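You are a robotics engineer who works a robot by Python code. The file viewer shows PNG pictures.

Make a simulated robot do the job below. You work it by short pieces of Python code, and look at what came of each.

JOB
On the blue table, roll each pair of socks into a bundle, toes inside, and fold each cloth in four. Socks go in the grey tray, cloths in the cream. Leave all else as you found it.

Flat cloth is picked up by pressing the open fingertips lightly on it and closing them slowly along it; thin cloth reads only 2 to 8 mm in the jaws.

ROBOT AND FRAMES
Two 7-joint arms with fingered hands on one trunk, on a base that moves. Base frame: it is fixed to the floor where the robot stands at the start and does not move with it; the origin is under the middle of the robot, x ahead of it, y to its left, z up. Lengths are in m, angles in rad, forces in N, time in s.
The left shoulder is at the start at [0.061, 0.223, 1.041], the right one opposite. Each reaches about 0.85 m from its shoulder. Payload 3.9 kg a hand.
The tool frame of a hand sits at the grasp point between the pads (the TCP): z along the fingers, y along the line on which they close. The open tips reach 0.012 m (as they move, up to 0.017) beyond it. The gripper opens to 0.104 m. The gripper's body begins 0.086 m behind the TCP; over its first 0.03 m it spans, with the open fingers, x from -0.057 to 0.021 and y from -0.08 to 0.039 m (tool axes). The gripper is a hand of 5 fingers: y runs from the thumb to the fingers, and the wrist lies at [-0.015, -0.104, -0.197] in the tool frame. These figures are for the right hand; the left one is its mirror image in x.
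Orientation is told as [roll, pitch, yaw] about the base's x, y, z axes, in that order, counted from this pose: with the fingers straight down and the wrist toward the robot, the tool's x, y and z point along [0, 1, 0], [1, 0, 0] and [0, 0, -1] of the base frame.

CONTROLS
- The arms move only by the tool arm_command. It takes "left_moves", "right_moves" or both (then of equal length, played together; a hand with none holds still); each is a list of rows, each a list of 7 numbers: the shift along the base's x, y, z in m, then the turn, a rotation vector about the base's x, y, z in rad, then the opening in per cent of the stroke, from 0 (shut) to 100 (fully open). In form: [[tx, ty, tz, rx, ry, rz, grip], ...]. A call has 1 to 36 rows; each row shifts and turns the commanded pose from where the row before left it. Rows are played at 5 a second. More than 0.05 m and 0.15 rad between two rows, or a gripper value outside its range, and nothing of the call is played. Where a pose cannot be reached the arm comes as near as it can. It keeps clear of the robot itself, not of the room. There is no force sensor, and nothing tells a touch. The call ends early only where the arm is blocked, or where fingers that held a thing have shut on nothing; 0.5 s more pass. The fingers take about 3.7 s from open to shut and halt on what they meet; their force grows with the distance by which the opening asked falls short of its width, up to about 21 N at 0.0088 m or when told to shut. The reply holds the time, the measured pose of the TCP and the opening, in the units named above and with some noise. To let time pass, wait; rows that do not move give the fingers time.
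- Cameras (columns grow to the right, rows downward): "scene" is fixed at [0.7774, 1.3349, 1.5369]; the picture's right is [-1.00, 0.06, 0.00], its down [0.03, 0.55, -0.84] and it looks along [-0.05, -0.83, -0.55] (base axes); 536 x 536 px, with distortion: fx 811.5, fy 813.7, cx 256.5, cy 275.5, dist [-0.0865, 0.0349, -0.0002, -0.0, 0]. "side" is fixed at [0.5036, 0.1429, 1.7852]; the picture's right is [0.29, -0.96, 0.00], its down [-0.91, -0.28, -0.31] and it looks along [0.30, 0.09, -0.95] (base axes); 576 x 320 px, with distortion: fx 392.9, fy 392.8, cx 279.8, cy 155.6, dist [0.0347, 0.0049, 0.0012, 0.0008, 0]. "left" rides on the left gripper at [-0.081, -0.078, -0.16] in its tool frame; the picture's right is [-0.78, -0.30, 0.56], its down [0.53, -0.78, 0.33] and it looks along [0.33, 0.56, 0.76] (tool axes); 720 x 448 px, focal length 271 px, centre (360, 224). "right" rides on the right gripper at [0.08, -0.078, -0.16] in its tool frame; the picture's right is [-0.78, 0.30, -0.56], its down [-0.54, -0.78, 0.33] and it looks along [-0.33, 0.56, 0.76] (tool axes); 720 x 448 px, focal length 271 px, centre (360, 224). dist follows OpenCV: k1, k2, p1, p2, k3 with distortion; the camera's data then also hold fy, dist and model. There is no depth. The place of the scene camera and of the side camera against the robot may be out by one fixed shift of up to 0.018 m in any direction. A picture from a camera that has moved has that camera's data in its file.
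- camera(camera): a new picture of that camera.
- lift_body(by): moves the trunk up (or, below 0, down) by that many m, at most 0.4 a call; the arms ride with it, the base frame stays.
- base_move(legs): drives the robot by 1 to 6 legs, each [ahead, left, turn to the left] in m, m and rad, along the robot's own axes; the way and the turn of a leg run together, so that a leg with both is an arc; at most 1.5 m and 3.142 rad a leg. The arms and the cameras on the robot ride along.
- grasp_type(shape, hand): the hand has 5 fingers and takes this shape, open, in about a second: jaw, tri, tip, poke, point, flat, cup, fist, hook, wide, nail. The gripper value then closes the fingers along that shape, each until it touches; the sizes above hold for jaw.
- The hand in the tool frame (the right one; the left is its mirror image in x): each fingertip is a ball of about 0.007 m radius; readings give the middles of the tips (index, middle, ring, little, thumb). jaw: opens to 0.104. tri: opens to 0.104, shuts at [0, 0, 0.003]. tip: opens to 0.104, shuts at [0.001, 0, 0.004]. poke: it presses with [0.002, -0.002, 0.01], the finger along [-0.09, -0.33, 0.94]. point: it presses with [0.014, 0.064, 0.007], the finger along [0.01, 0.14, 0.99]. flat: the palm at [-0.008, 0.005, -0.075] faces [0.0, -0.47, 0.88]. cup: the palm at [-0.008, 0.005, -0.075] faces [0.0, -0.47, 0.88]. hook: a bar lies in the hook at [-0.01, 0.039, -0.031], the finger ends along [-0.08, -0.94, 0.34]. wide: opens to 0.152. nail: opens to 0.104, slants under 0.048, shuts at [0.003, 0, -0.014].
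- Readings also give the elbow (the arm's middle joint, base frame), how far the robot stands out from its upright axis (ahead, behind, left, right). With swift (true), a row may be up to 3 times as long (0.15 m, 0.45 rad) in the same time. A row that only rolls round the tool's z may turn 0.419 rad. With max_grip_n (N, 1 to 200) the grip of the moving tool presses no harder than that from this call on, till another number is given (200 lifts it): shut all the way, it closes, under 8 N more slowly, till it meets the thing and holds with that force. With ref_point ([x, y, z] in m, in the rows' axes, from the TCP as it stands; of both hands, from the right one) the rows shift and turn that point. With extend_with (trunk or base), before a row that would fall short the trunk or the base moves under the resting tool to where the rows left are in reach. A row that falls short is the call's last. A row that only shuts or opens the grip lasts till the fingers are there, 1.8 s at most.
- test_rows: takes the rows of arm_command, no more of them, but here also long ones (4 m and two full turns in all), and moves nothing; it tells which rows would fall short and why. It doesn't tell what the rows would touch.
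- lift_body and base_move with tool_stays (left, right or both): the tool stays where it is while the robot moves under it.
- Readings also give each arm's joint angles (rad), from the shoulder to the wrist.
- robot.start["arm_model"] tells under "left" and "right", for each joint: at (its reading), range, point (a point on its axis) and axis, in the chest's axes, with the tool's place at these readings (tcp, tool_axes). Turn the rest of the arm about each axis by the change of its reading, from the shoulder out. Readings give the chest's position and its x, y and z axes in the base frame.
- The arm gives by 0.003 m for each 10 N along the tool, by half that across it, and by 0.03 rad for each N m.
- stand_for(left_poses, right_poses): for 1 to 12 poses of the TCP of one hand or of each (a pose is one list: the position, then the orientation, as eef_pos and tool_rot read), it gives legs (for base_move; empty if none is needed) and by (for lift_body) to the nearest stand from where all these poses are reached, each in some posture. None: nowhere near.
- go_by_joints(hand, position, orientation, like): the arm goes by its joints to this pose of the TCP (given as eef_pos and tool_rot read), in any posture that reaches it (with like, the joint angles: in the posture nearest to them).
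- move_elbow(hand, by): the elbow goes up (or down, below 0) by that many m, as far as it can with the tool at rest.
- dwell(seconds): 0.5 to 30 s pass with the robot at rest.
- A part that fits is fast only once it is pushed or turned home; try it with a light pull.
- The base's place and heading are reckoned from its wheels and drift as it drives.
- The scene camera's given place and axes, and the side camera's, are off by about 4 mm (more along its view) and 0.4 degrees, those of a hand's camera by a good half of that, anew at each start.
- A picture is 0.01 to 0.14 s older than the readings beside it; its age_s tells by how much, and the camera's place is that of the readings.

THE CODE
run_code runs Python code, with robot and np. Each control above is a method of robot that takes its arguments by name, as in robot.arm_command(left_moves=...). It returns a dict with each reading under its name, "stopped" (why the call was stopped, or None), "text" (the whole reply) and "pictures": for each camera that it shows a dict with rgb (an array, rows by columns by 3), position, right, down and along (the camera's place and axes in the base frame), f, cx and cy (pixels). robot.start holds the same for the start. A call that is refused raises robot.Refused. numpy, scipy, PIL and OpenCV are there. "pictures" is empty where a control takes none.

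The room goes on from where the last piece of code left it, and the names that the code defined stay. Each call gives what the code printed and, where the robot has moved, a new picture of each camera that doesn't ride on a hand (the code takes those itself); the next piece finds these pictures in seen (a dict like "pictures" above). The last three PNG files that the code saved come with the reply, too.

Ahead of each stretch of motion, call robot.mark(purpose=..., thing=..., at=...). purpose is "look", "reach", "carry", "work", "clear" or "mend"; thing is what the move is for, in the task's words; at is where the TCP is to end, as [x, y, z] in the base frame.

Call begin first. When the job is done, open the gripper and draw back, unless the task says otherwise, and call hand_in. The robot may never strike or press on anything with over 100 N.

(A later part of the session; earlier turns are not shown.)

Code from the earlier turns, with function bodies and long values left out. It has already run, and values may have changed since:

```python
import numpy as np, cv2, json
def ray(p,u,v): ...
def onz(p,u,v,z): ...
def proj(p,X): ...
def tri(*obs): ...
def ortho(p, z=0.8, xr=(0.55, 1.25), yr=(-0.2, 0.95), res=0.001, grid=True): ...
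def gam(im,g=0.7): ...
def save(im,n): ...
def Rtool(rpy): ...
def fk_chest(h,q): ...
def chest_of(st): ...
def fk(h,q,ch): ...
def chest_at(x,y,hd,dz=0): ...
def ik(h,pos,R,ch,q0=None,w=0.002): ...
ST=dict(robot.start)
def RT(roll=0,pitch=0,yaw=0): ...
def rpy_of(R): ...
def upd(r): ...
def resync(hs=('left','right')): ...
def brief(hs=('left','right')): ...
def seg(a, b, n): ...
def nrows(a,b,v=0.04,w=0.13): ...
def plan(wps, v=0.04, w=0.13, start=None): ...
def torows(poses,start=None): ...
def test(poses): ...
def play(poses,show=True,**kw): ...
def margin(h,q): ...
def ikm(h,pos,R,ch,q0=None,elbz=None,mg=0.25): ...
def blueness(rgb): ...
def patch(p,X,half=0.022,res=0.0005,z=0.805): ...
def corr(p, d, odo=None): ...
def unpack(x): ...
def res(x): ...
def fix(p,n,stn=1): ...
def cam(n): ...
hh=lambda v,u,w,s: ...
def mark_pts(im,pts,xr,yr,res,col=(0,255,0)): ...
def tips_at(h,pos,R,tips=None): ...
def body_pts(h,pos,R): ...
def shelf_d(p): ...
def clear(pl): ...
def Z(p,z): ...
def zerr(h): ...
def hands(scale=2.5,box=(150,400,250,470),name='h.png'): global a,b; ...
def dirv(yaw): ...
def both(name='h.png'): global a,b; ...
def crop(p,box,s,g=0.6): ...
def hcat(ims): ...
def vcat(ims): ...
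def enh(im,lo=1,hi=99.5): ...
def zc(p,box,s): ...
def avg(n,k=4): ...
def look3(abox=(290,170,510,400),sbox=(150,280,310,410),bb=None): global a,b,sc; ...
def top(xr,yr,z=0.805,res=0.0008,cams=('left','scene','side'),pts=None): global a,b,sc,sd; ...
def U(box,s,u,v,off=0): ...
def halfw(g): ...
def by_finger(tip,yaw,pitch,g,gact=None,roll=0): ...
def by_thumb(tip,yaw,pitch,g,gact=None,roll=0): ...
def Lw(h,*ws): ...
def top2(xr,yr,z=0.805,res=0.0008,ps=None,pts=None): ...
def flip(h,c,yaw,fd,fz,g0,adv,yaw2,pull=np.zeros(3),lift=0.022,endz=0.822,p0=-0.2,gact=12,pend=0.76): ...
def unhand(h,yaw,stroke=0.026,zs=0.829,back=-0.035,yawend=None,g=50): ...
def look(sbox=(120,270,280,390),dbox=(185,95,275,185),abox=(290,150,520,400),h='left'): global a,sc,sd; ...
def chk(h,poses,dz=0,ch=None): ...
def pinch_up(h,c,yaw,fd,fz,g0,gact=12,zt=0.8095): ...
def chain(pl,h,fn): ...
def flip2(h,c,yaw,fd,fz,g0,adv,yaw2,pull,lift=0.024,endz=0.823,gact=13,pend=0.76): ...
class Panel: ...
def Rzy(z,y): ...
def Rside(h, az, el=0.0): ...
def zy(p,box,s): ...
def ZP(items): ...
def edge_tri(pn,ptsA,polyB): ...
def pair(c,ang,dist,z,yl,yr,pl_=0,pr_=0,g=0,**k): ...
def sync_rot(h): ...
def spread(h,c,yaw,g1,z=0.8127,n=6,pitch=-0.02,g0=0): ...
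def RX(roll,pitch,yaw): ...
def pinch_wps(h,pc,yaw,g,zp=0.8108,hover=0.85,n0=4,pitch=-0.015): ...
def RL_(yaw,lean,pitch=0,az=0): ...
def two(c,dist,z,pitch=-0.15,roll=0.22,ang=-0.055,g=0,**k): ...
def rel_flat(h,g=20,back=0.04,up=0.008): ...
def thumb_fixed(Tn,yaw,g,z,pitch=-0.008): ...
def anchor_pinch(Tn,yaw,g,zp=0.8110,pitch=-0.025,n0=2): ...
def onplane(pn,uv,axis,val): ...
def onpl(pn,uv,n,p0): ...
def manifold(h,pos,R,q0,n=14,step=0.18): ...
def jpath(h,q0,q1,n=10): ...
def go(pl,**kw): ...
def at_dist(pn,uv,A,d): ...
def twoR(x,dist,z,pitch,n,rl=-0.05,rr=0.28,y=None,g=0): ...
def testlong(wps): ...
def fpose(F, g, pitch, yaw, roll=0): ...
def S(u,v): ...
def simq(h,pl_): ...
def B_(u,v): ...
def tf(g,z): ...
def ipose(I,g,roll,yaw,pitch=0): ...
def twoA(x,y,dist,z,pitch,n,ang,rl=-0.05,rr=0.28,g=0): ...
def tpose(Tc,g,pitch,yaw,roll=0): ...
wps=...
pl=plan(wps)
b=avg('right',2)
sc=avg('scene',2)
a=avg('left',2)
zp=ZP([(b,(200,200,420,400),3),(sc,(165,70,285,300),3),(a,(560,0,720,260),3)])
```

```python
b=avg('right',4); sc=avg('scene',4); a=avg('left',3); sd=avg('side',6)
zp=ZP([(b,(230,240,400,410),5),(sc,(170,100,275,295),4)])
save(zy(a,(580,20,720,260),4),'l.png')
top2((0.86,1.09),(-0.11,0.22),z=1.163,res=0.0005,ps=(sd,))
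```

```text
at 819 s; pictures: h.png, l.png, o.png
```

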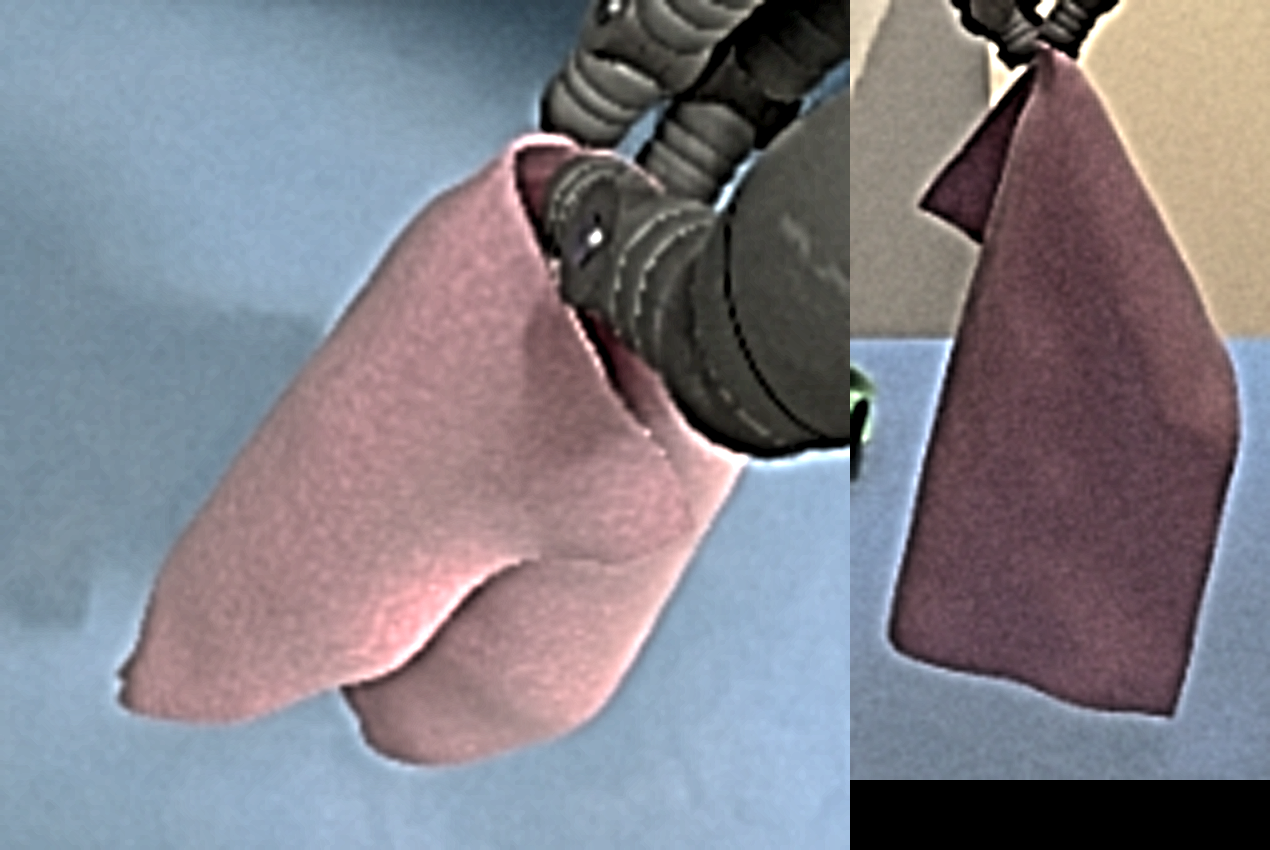

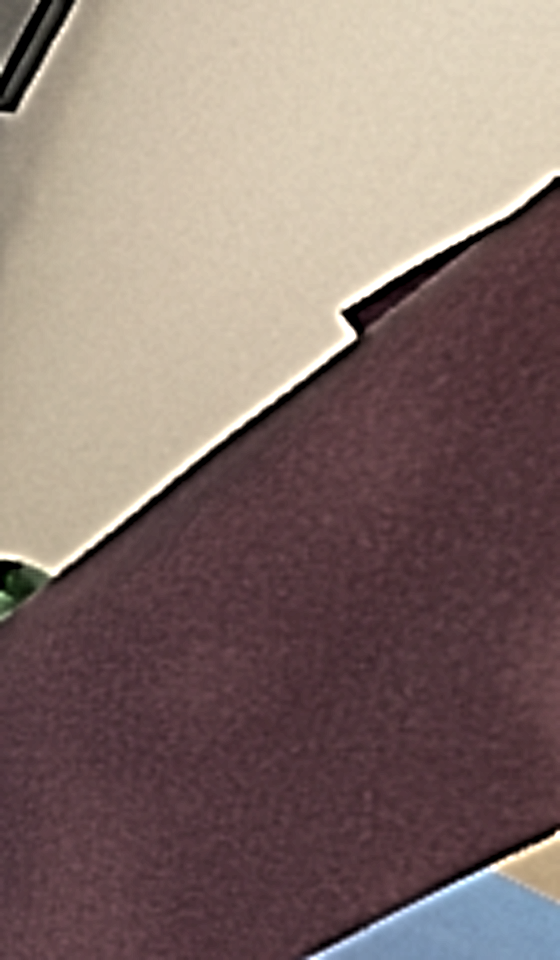

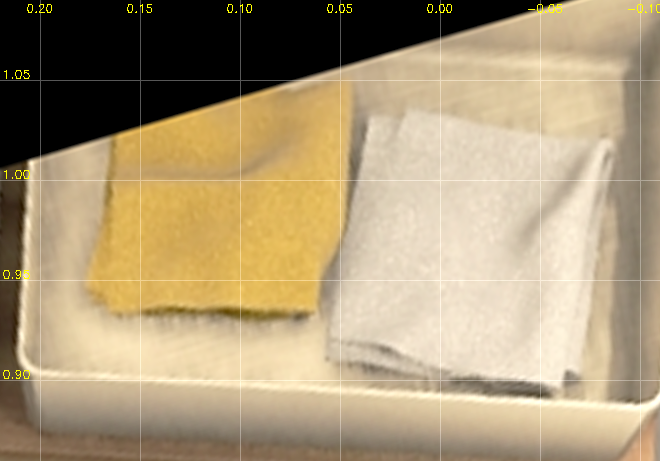

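```python
brief()
print('D',zp.tri((120,705),(1173,715)))
print('A',zp.tri((690,525),(1238,420)),zp.tri((690,525),(1235,370)))
print('D side edge');edge_tri(zp,[(170,720),(240,718),(330,690),(400,665),(470,595),(525,562),(620,562)],[(1173,715),(1195,620),(1215,520),(1235,440),(1238,400)])
print('bottom edge');edge_tri(zp,[(122,672),(140,640),(160,575)],[(1173,715),(1100,708),(1030,685),(960,668),(895,645)])
print('B',[zp.z((920,205),z).round(3) for z in (1.01,1.02,1.03)],at_dist(zp,(920,205),np.array([0.764,0.282,1.115]),0.11))
```

```text
l [0.7995, 0.5825, 0.9303] [-0.799, -0.204, -0.15] w 0.0227 err mm [-0.5  2.5  0.3] er [ 0.    -0.004  0.   ] q [0.808, 1.187, -1.248, 1.532, -0.45, 0.398, 2.457] elb [0.433, 0.84, 1.158]
r [0.7642, 0.282, 1.1194] [0.3, -0.099, 0.002] w 0.0059 err mm [-0.8  2.  -0.6] er [-0.     0.001  0.002] q [2.126, 0.531, -2.07, 2.033, 1.073, -0.862, 1.817] elb [0.538, -0.059, 1.395]
t 813.5 stopped None chest [0.2641, 0.33, 1.2498]
D (array([0.7176, 0.3164, 0.8612]), [0.0071, 0.0071])
A (array([0.7336, 0.2259, 0.9597]), [0.0426, 0.0426]) (array([0.7312, 0.2304, 0.9811]), [0.0381, 0.0381])
D side edge
(170, 720) [1235.  440.] (array([0.7011, 0.3055, 0.9729]), [0.0002, 0.0002])
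(240, 718) [1196.  616.] (array([0.7145, 0.2886, 0.8886]), [0.0, 0.0])
(330, 690) [1173.  715.] (array([0.7287, 0.2653, 0.8302]), [0.0065, 0.0065])
(400, 665) [1238.  400.] (array([0.7107, 0.2696, 0.9737]), [0.0131, 0.0131])
(470, 595) [1238.  402.] (array([0.7188, 0.2632, 0.9737]), [0.0221, 0.0221])
(525, 562) [1238.  400.] (array([0.7233, 0.2563, 0.9739]), [0.0277, 0.0277])
(620, 562) [1238.  400.] (array([0.7269, 0.237 , 0.9675]), [0.0334, 0.0334])
bottom edge
(122, 672) [1173.  715.] (array([0.721 , 0.3198, 0.8639]), [0.0039, 0.0039])
(140, 640) [1173.  715.] (array([0.7249, 0.3197, 0.8645]), [0.0001, 0.0001])
(160, 575) [1133.  711.] (array([0.7399, 0.3223, 0.8685]), [0.0002, 0.0002])
B [array([0.815, 0.178, 1.01 ]), array([0.814, 0.2  , 1.02 ]), array([0.814, 0.222, 1.03 ])] [array([0.808, 0.382, 1.103]), array([0.813, 0.228, 1.033])]
at 819 s; pictures: none, as the robot has not moved
```

```python
RL=RT(-1.3,0,0.5)
wps=[{'left':((0.742,0.375,0.935),RL,24),'right':((0.77,0.25,1.165),RT(0.3,-0.1,-1.0),0),'n':9}]
pl=plan(wps); clear(pl); ch=chest_of(ST)
print(simq('left',pl['left'])[-1],simq('right',pl['right'])[-1])
robot.mark(purpose='reach',thing='pink cloth corner',at=[0.742,0.375,0.935])
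r=go(pl)
for i in range(14): cam('right')
b=avg('right',2); sc=avg('scene',2); a=avg('left',2)
both()
```

```text
left rows 9 shelf clearance 0.146 at 0 body over table 0.098
right rows 9 shelf clearance 0.058 at 0 body over table 0.341
[ 0.13  0.64 -0.8   2.   -0.6  -0.57  2.58] [ 2.23  0.2  -2.02  1.82  1.44 -1.57  2.54]
l [0.7426, 0.3769, 0.9362] [-1.305, -0.005, 0.503] w 0.0246 err mm [0.6 1.9 1.2] er [-0.002 -0.007  0.003] q [0.07, 0.602, -0.723, 2.009, -0.56, -0.534, 2.487] elb [0.355, 0.722, 0.975]
r [0.7694, 0.2511, 1.1646] [0.298, -0.1, -0.995] w 0.0062 err mm [-0.6  1.1 -0.4] er [-0.001  0.002  0.005] q [2.231, 0.202, -2.018, 1.827, 1.447, -1.564, 2.541] elb [0.552, 0.043, 1.442]
t 821.7 stopped None chest [0.2636, 0.3291, 1.2502]
at 824 s; pictures: scene, side, h.png
```

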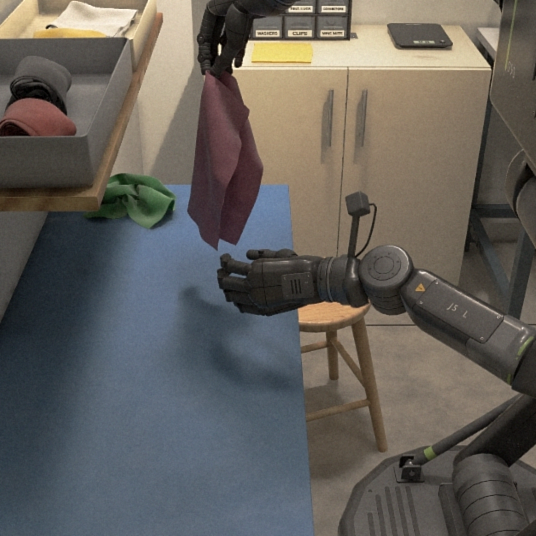

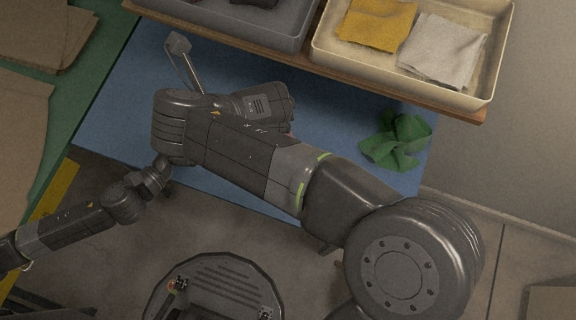

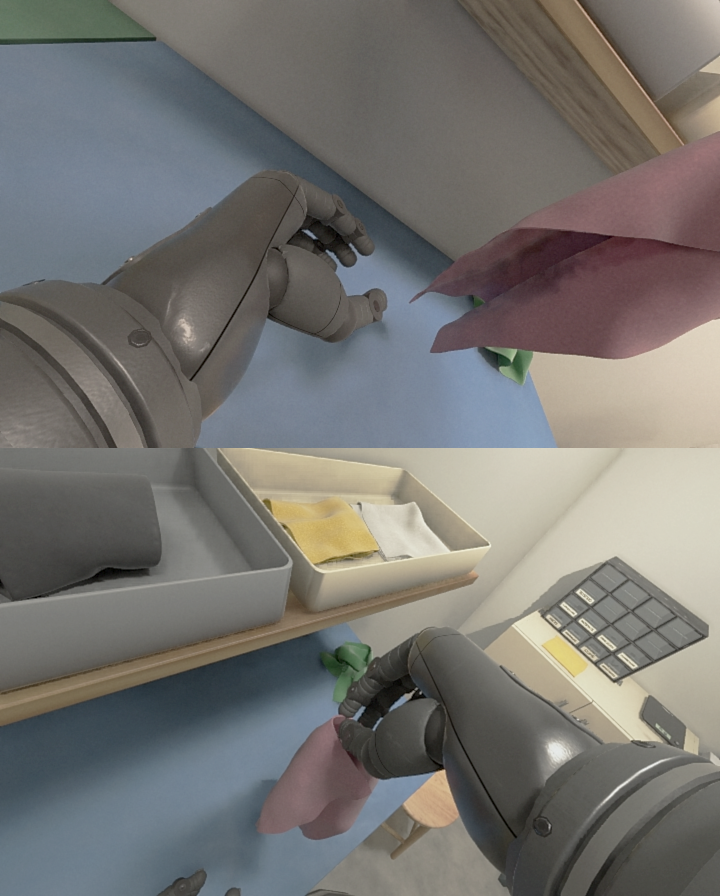

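```python
b=avg('right',3); sc=avg('scene',4); a=avg('left',4)
zp=ZP([(a,(395,215,545,365),5),(sc,(180,160,270,260),7),(b,(245,335,330,400),6)])
```

```text
at 824 s; pictures: h.png
```

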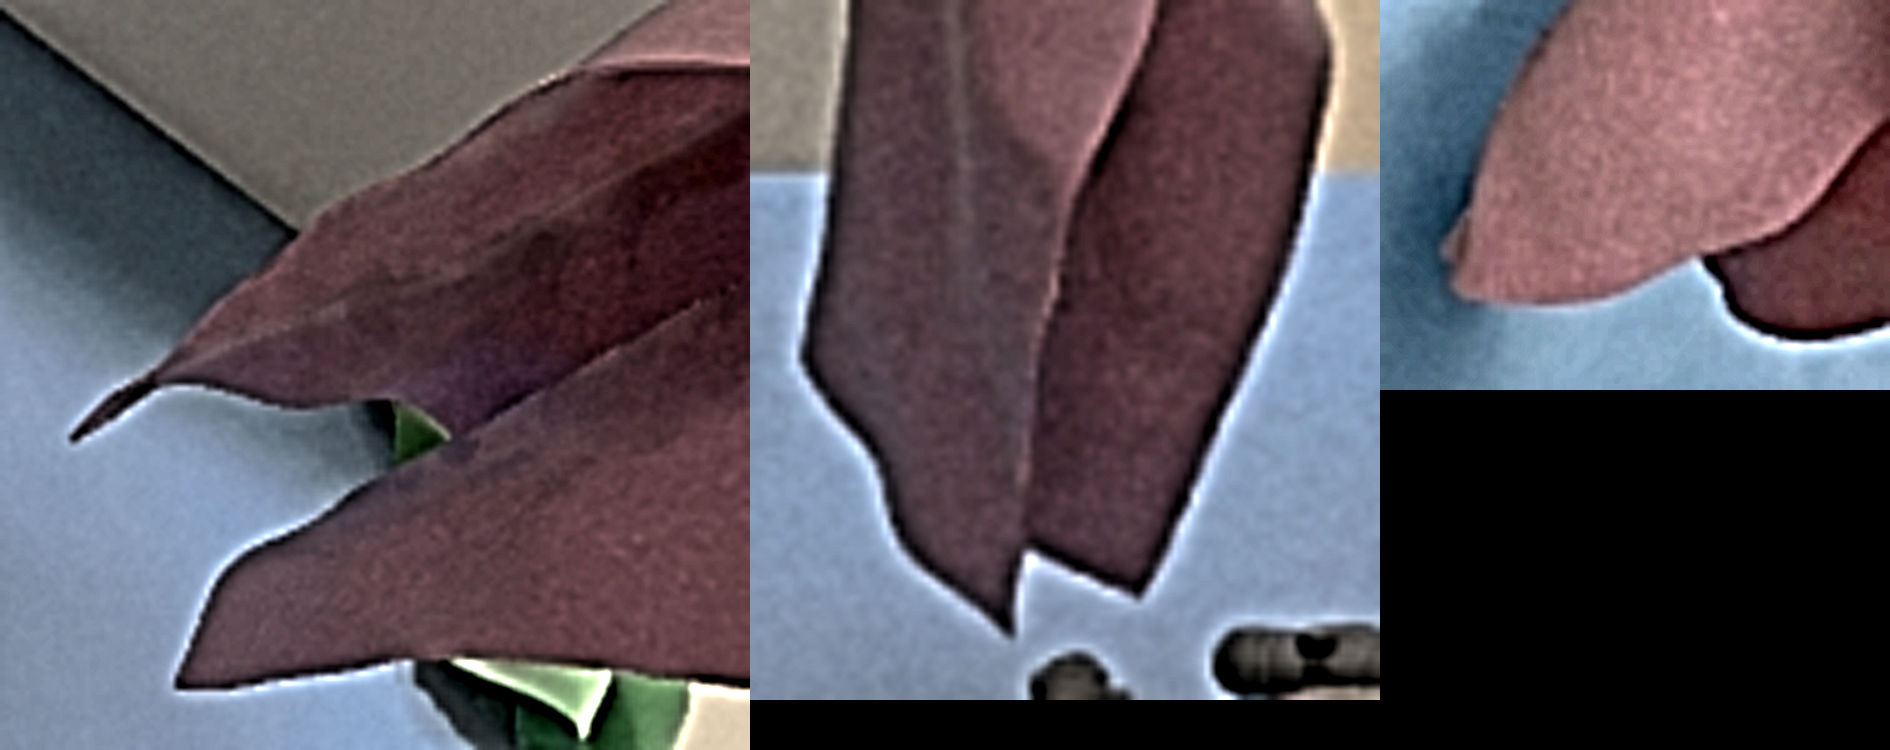

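```python
print('D',zp.tri((70,440),(1013,636),(1445,255)))
print('C',zp.tri((175,688),(1141,597)))
print('side');edge_tri(zp,[(130,385),(200,325),(260,272),(330,212)],[(1013,636),(1022,540),(1030,420),(1055,280),(1075,190)])
print('bottom');edge_tri(zp,[(110,418),(150,390),(200,388),(290,407),(385,402)],[(1013,636),(960,595),(900,545),(880,470),(805,360)])
```

```text
D (array([0.7711, 0.3092, 0.9091]), [0.004, 0.0022, 0.003])
C (array([0.7451, 0.2643, 0.8909]), [0.0004, 0.0004])
side
(130, 385) [1020.  560.] (array([0.7714, 0.3066, 0.9258]), [0.0, 0.0])
(200, 325) [1026.  485.] (array([0.7697, 0.3106, 0.946 ]), [0.0001, 0.0001])
(260, 272) [1030.  425.] (array([0.7686, 0.3138, 0.9619]), [0.0002, 0.0002])
(330, 212) [1040.  362.] (array([0.7661, 0.3181, 0.9791]), [0.0001, 0.0001])
bottom
(110, 418) [969. 602.] (array([0.7826, 0.2921, 0.9071]), [0.0, 0.0])
(150, 390) [928. 568.] (array([0.7913, 0.2843, 0.9113]), [0.0001, 0.0001])
(200, 388) [896. 529.] (array([0.798 , 0.271 , 0.9133]), [0.0001, 0.0001])
(290, 407) [871. 456.] (array([0.8034, 0.2475, 0.918 ]), [0.0002, 0.0002])
(385, 402) [814. 374.] (array([0.8159, 0.2205, 0.9242]), [0.0, 0.0])
at 824 s; pictures: none, as the robot has not moved
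```

```python
RL=RT(-1.3,0,0.6); pg=np.array([0.780,0.2965,0.9235])
wps=Lw('left',(((0.760,0.328,0.93),RL,24),2),((pg,RL,24),3),((pg,RL,0),6),((pg,RL,0),1))
pl=plan(wps)
robot.mark(purpose='reach',thing='pink cloth corner',at=list(pg))
r=go(pl)
b=avg('right',2); sc=avg('scene',2); a=avg('left',2)
zp=ZP([(a,(320,180,520,380),4),(sc,(175,170,275,290),6)])
```

```text
l [0.7803, 0.2982, 0.9248] [-1.297, -0.003, 0.6] w 0.0 err mm [0.3 1.7 1.3] er [ 0.004 -0.001  0.   ] q [0.168, 0.286, -0.78, 1.81, -0.679, -0.665, 2.421] elb [0.383, 0.625, 0.938]
t 829.1 stopped None chest [0.2638, 0.3285, 1.2497]
at 829 s; pictures: scene, side, h.png
```

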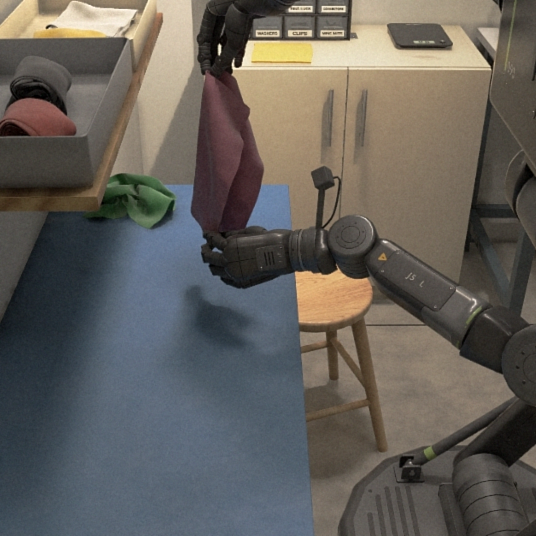

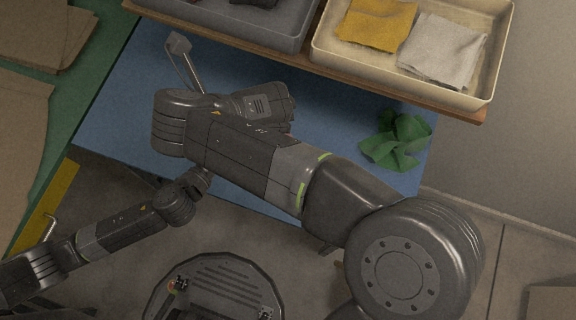

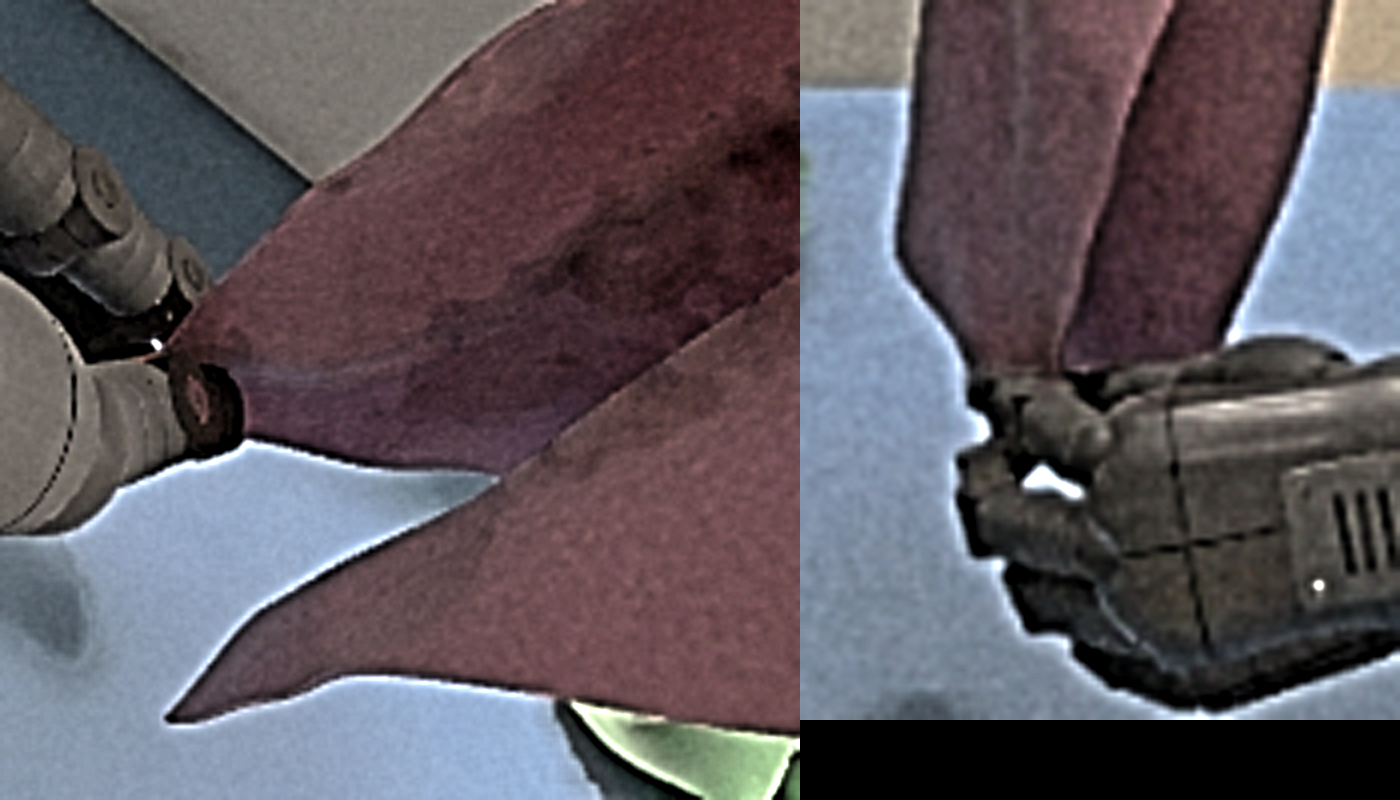

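```python
print(ST['left_fingertips'])
wps=[{'left':((0.775,0.37,1.02),RT(-0.85,-0.03,0.35),0),'right':((0.77,0.24,1.13),RT(0.4,-0.1,-0.55),0),'n':6},
     {'left':((0.77,0.415,1.14),RT(-0.2,-0.1,0.1),0),'right':((0.77,0.23,1.05),RT(0.7,-0.08,-0.1),0),'n':6},
     {'left':((0.77,0.395,1.19),RT(0.1,-0.1,0.0),0),'right':((0.77,0.245,1.02),RT(0.9,-0.05,0.0),14),'n':4},
     {'left':((0.77,0.37,1.20),RT(0.3,-0.1,0.0),0),'right':((0.76,0.19,1.03),RT(1.2,0,0.0),22),'n':4}]
pl=plan(wps); clear(pl); ch=chest_of(ST)
print(simq('left',pl['left'])[-1],simq('right',pl['right'])[-1])
print([round(float(np.linalg.norm(l[0]-r_[0])),3) for l,r_ in zip(pl['left'],pl['right'])])
robot.mark(purpose='work',thing='pink cloth',at=[0.77,0.37,1.20])
r=go(pl)
for i in range(14): cam('right')
b=avg('right',3); sc=avg('scene',3); a=avg('left',3); sd=avg('side',4)
zp=ZP([(b,(0,90,320,390),2),(sc,(175,60,280,310),3),(a,(340,220,560,400),2),(sd,(170,70,260,175),5)])
```

```text
[[-0.0055, 0.005, 0.0049], [0.0112, 0.0031, 0.0055], [0.0284, -0.0004, 0.0001], [0.0434, 0.0014, -0.0118], [0.0, -0.0064, 0.0038]]
left rows 20 shelf clearance 0.063 at 12 body over table 0.108
right rows 20 shelf clearance 0.055 at 10 body over table 0.199
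[ 1.98  0.34 -1.62  1.8   1.18 -1.76  1.33] [ 1.29  1.08 -1.74  1.85  0.29  0.12  2.33]
[0.228, 0.211, 0.197, 0.185, 0.176, 0.17, 0.159, 0.155, 0.158, 0.168, 0.185, 0.206, 0.208, 0.212, 0.218, 0.227, 0.232, 0.237, 0.242, 0.248]
l [0.7705, 0.3714, 1.2009] [0.298, -0.105, -0.002] w 0.0 err mm [0.5 1.4 0.9] er [-0.002 -0.005 -0.002] q [1.833, 0.347, -1.442, 1.819, 1.058, -1.897, 1.269] elb [0.621, 0.628, 1.333]
r [0.7597, 0.1913, 1.0302] [1.202, -0.002, 0.002] w 0.023 err mm [-0.3  1.3  0.2] er [ 0.002 -0.002  0.002] q [1.269, 1.084, -1.712, 1.862, 0.237, 0.113, 2.372] elb [0.441, -0.184, 1.196]
t 834.4 stopped None chest [0.2645, 0.3268, 1.2499]
at 838 s; pictures: scene, side, h.png
```

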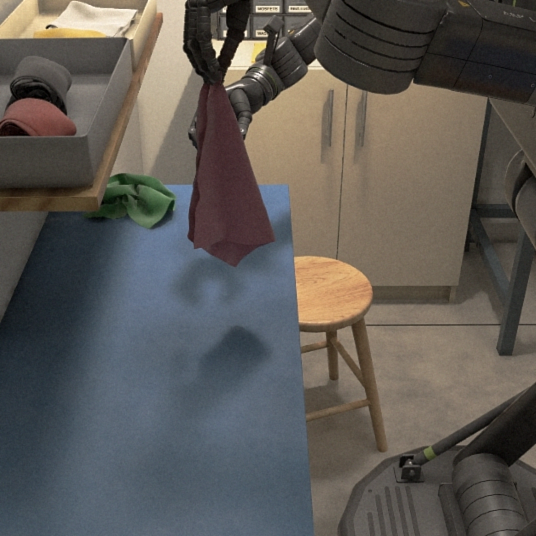

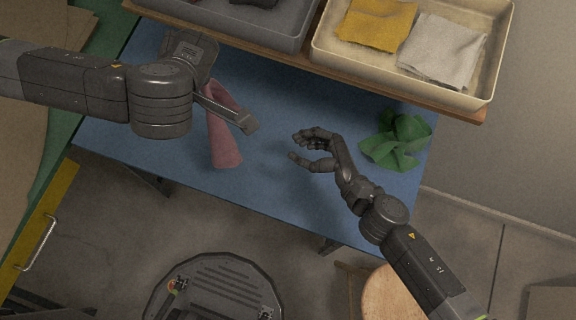

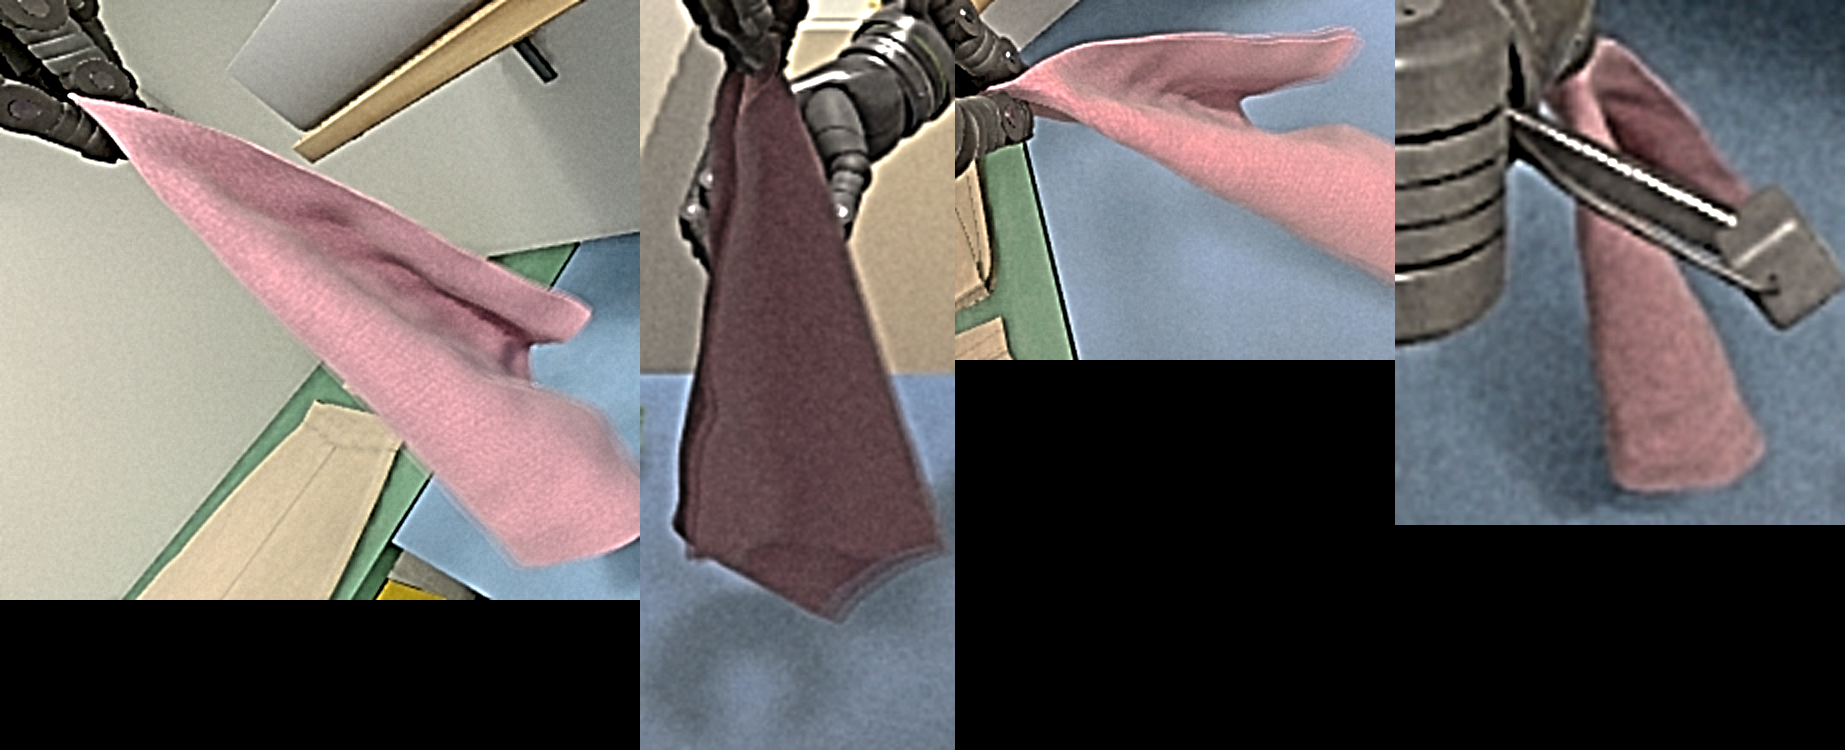

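```python
b=avg('right',4); sc=avg('scene',4); a=avg('left',4); sd=avg('side',4)
zp=ZP([(b,(180,185,330,305),5),(a,(440,215,570,300),5),(sc,(180,190,230,270),7)])
```

```text
at 841 s; pictures: h.png
```

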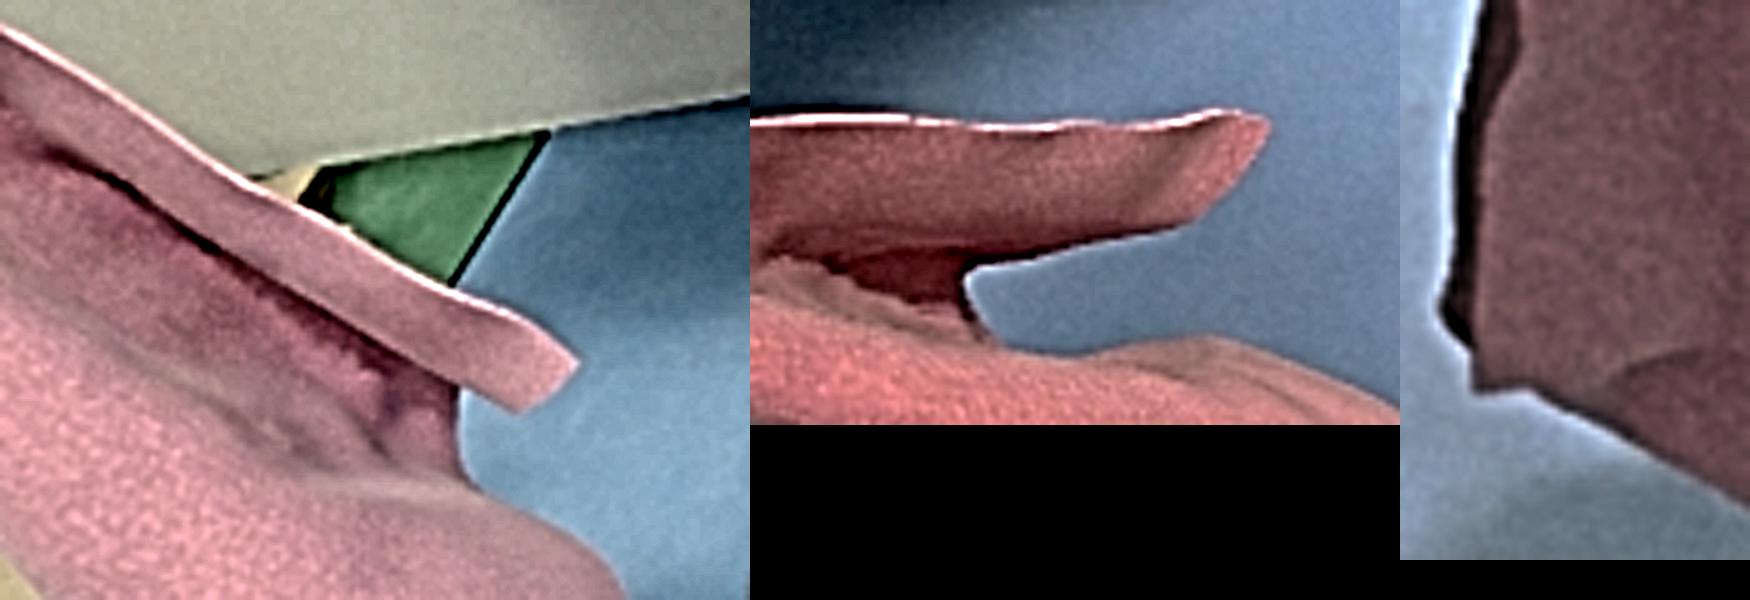

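```python
print('A',zp.tri((580,365),(1272,124)))
print('bend',zp.tri((518,413),(1190,224)))
print('side');edge_tri(zp,[(520,318),(450,290),(350,232),(240,182),(120,100)],[(1272,124),(1230,110),(1150,125),(1050,127),(900,118),(760,120)])
print('bottom');edge_tri(zp,[(550,392),(490,400),(460,388)],[(1272,124),(1240,180),(1190,224),(1080,245),(970,268)])
```

```text
A (array([0.7969, 0.3005, 1.0069]), [0.0002, 0.0002])
bend (array([0.7911, 0.327 , 0.9978]), [0.0002, 0.0002])
side
(520, 318) [1234.  111.] (array([0.7966, 0.3015, 1.0246]), [0.0, 0.0])
(450, 290) [1217.  112.] (array([0.7914, 0.3009, 1.0418]), [0.0, 0.0])
(350, 232) [1096.  126.] (array([0.7945, 0.3157, 1.059 ]), [0.0, 0.0])
(240, 182) [1054.  127.] (array([0.7886, 0.3157, 1.0817]), [0.0, 0.0])
(120, 100) [944. 121.] (array([0.7903, 0.3239, 1.1045]), [0.0001, 0.0001])
bottom
(550, 392) [1243.  175.] (array([0.7926, 0.3116, 1.003 ]), [0.0, 0.0])
(490, 400) [1176.  227.] (array([0.7896, 0.3278, 1.0054]), [0.0, 0.0])
(460, 388) [1196.  218.] (array([0.7848, 0.3206, 1.0176]), [0.0, 0.0])
at 841 s; pictures: none, as the robot has not moved
```

```python
RR=RT(1.3,0,0.15); pg=np.array([0.7932,0.3115,1.0175])
wps=Lw('right',(((0.798,0.265,1.026),RR,22),3),((pg,RR,22),3),((pg,RR,0),6),((pg,RR,0),1))
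pl=plan(wps); clear(pl)
robot.mark(purpose='reach',thing='pink cloth corner',at=list(pg))
r=go(pl)
b=avg('right',2); a=avg('left',2); sd=avg('side',3)
zp=ZP([(b,(260,190,440,350),5),(a,(440,200,600,320),5)]); print(ST['right_fingertips'])
```

```text
right rows 13 shelf clearance 0.068 at 2 body over table 0.181
r [0.7932, 0.3131, 1.0178] [1.302, 0.002, 0.15] w 0.0 err mm [0.  1.6 0.3] er [ 0.002  0.002 -0.   ] q [1.216, 0.712, -1.669, 1.606, 0.286, 0.178, 2.356] elb [0.526, -0.107, 1.157]
t 846.2 stopped None chest [0.2651, 0.3273, 1.2499]
[[0.0059, 0.0028, 0.0044], [-0.0101, 0.0021, 0.0043], [-0.0281, -0.0001, -0.0002], [-0.0436, 0.0022, -0.0132], [-0.0006, -0.0065, 0.0039]]
at 846 s; pictures: scene, side, h.png
```

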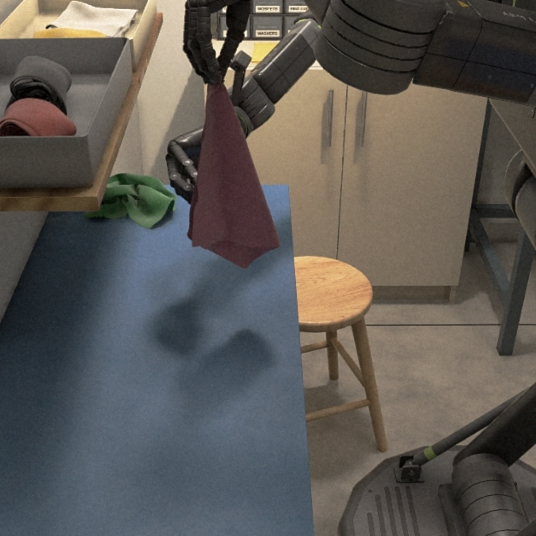

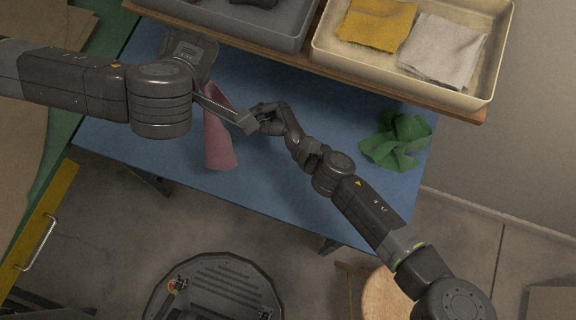

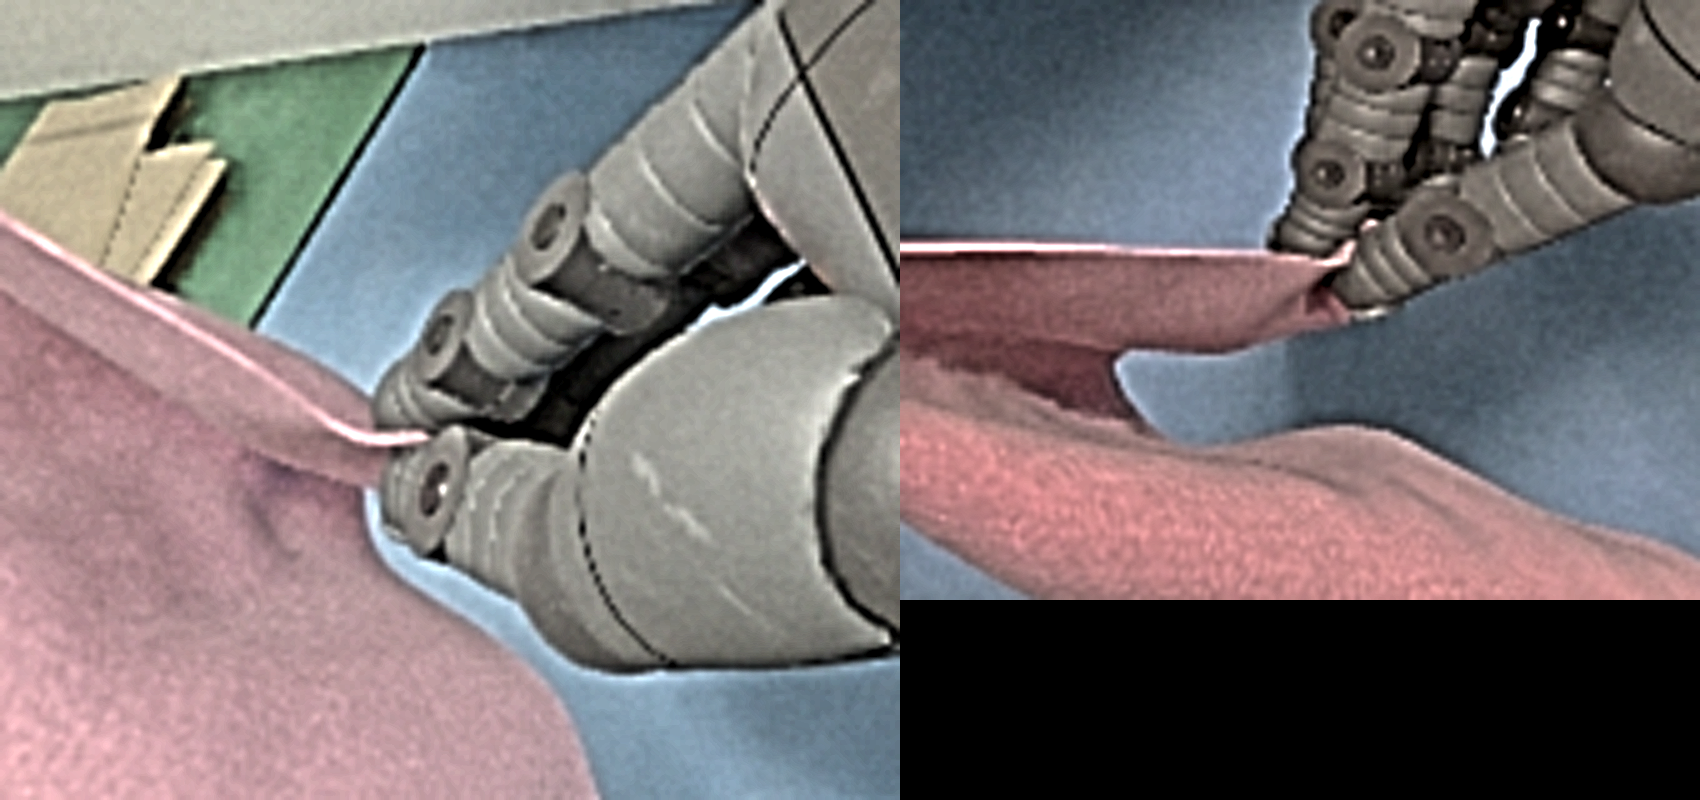

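```python
wps=[{'left':((0.765,0.41,1.15),RT(0.15,-0.08,-0.03),0),'right':((0.775,0.26,1.05),RT(0.85,-0.02,0.05),0),'n':5},
     twoR(0.75,0.198,1.085,-0.03,5)]
pl=plan(wps); clear(pl); ch=chest_of(ST)
print([round(float(np.linalg.norm(l[0]-r_[0])),3) for l,r_ in zip(pl['left'],pl['right'])])
robot.mark(purpose='work',thing='pink cloth',at=[0.75,0.33,1.085])
r=go(pl)
for i in range(6): cam('right')
b=avg('right',2); sc=avg('scene',2); a=avg('left',2); sd=avg('side',2)
both()
```

```text
left rows 10 shelf clearance 0.064 at 3 body over table 0.306
right rows 10 shelf clearance 0.049 at 4 body over table 0.193
[0.184, 0.178, 0.175, 0.176, 0.181, 0.179, 0.179, 0.183, 0.189, 0.198]
l [0.7557, 0.4312, 1.0864] [-0.051, -0.03, -0.061] w 0.0 err mm [0.3 2.3 1.4] er [-0.001  0.    -0.006] q [1.625, 0.785, -1.524, 2.115, 0.995, -1.417, 1.368] elb [0.569, 0.755, 1.263]
r [0.745, 0.2325, 1.0852] [0.281, -0.031, -0.054] w 0.0 err mm [0.4 1.4 0.2] er [ 0.001 -0.001  0.001] q [2.36, 0.457, -2.456, 2.119, 1.028, -0.614, 2.049] elb [0.509, -0.04, 1.451]
t 849.6 stopped None chest [0.2645, 0.3285, 1.2497]
at 851 s; pictures: scene, side, h.png
```

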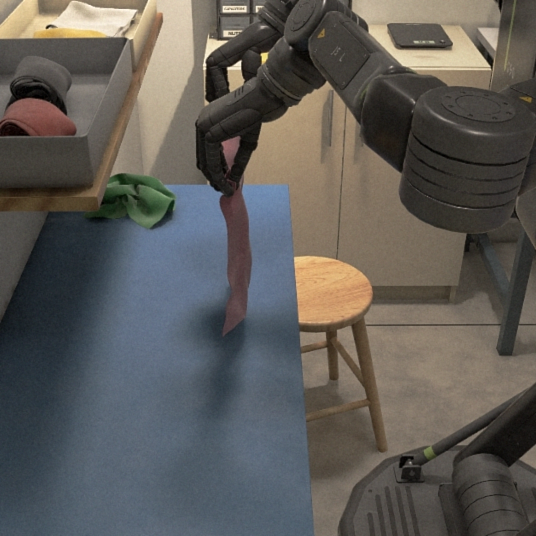

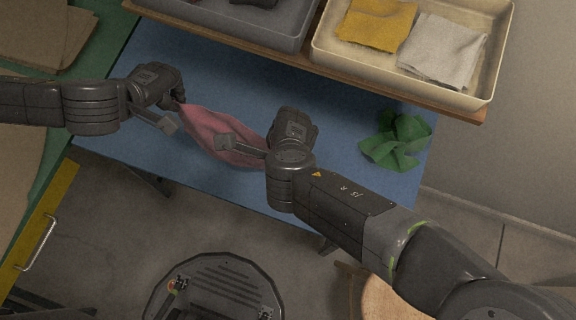

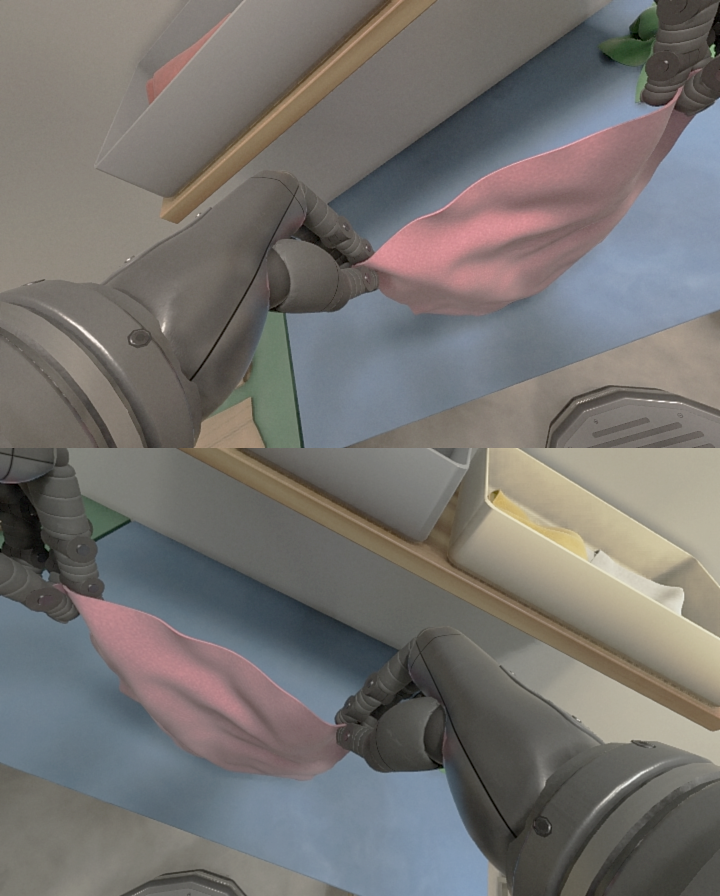

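```python
D=0.208
wps=[twoR(0.71,0.204,1.072,0.0,2),twoR(0.685,D,1.055,0.05,3),twoR(0.70,D,1.036,0.03,2),twoR(0.725,D,1.018,0.0,1),twoR(0.765,D,0.98,-0.08,2),twoR(0.815,D,0.938,-0.16,2),twoR(0.856,D,0.905,-0.23,2),twoR(0.882,D,0.89,-0.27,2)]
pl=plan(wps); clear(pl)
robot.mark(purpose='work',thing='pink cloth',at=[0.882,0.33,0.89])
r=go(pl)
b=avg('right',3); sc=avg('scene',4); a=avg('left',3); sd=avg('side',4)
top2((0.62,0.92),(0.16,0.50),z=0.803,ps=(sd,sc),res=0.0006)
both()
```

```text
left rows 16 shelf clearance 0.090 at 10 body over table 0.114
right rows 16 shelf clearance 0.090 at 0 body over table 0.108
l [0.8882, 0.4355, 0.89] [-0.047, -0.267, -0.063] w 0.0 err mm [0.5 1.7 0. ] er [ 0.003  0.003 -0.007] q [1.223, 0.621, -1.688, 1.583, 0.295, -0.906, 1.515] elb [0.581, 0.711, 1.152]
r [0.8759, 0.2272, 0.889] [0.279, -0.269, -0.051] w 0.0 err mm [-0.4  1.  -1. ] er [-0.001  0.001  0.004] q [1.499, 0.464, -2.145, 1.545, 0.204, -0.689, 2.145] elb [0.585, -0.042, 1.216]
t 854.2 stopped None chest [0.2661, 0.3284, 1.2489]
at 854 s; pictures: scene, side, o.png, h.png
```

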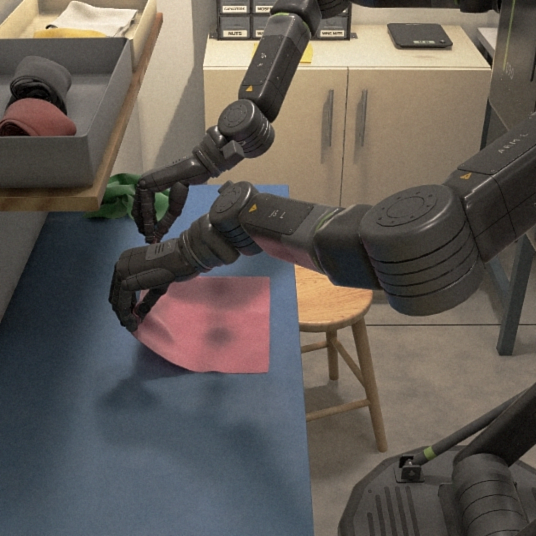

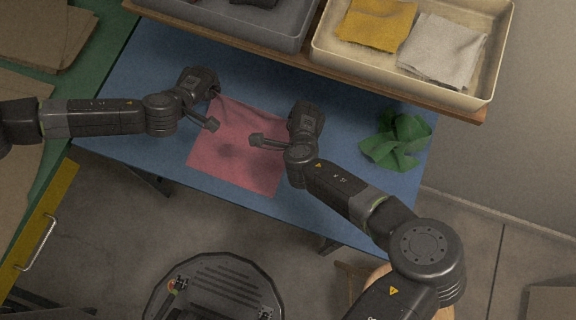

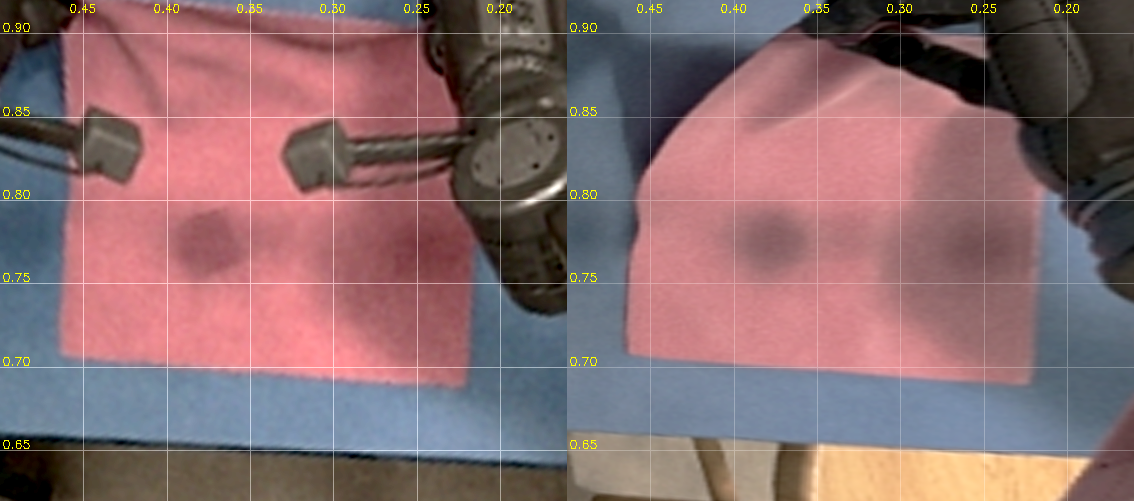

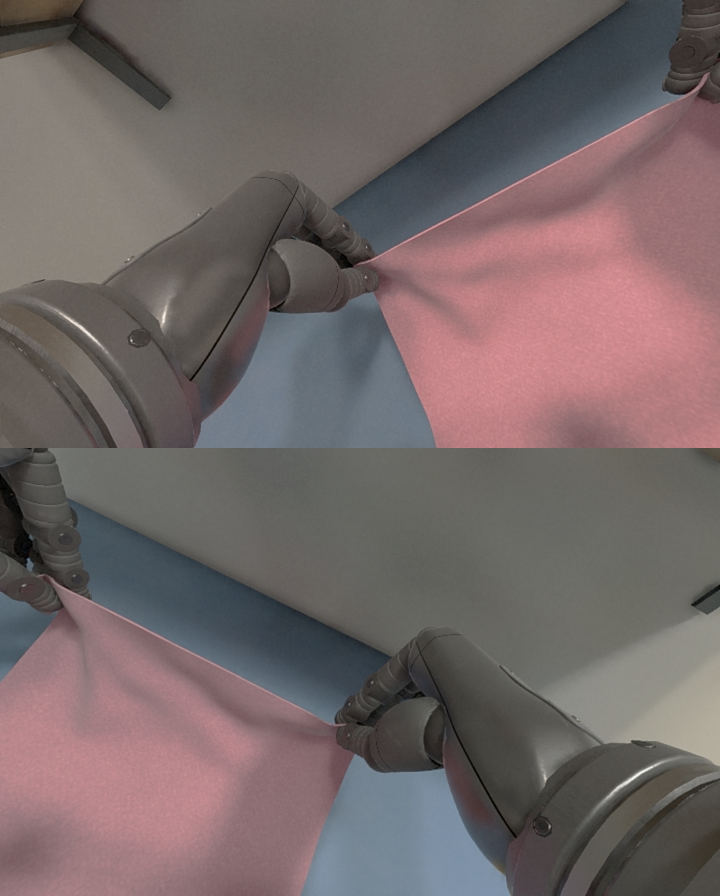

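```python
ym=0.342; D=0.206; an=-0.076
wps=[twoA(0.837,0.334,D,0.899,-0.3,2,-0.06),twoA(0.785,0.338,D,0.895,-0.38,2,an),twoA(0.745,0.34,D,0.869,-0.47,2,an),twoA(0.721,ym,D,0.838,-0.55,2,an),twoA(0.712,ym,D,0.823,-0.58,2,an)]
pl=plan(wps); clear(pl)
robot.mark(purpose='work',thing='pink cloth',at=[0.712,ym,0.823])
r=go(pl)
b=avg('right',3); sc=avg('scene',3); a=avg('left',3); sd=avg('side',4)
top2((0.64,0.88),(0.18,0.50),z=0.808,ps=(sc,sd),res=0.0005)
both()
```

```text
left rows 10 shelf clearance 0.111 at 0 body over table 0.045
right rows 10 shelf clearance 0.117 at 0 body over table 0.040
l [0.7211, 0.4466, 0.8242] [-0.049, -0.581, -0.08] w 0.0 err mm [1.3 1.9 1.2] er [ 0.001 -0.001 -0.003] q [0.792, 0.766, -1.812, 1.941, -0.644, -1.265, 1.972] elb [0.497, 0.754, 1.071]
r [0.7045, 0.24, 0.8227] [0.281, -0.579, -0.075] w 0.0 err mm [ 0.3  0.7 -0.3] er [0.001 0.001 0.002] q [1.025, 0.553, -2.14, 1.885, -0.592, -1.365, 2.33] elb [0.524, -0.066, 1.091]
t 857.5 stopped None chest [0.2637, 0.3285, 1.2501]
at 858 s; pictures: scene, side, o.png, h.png
```

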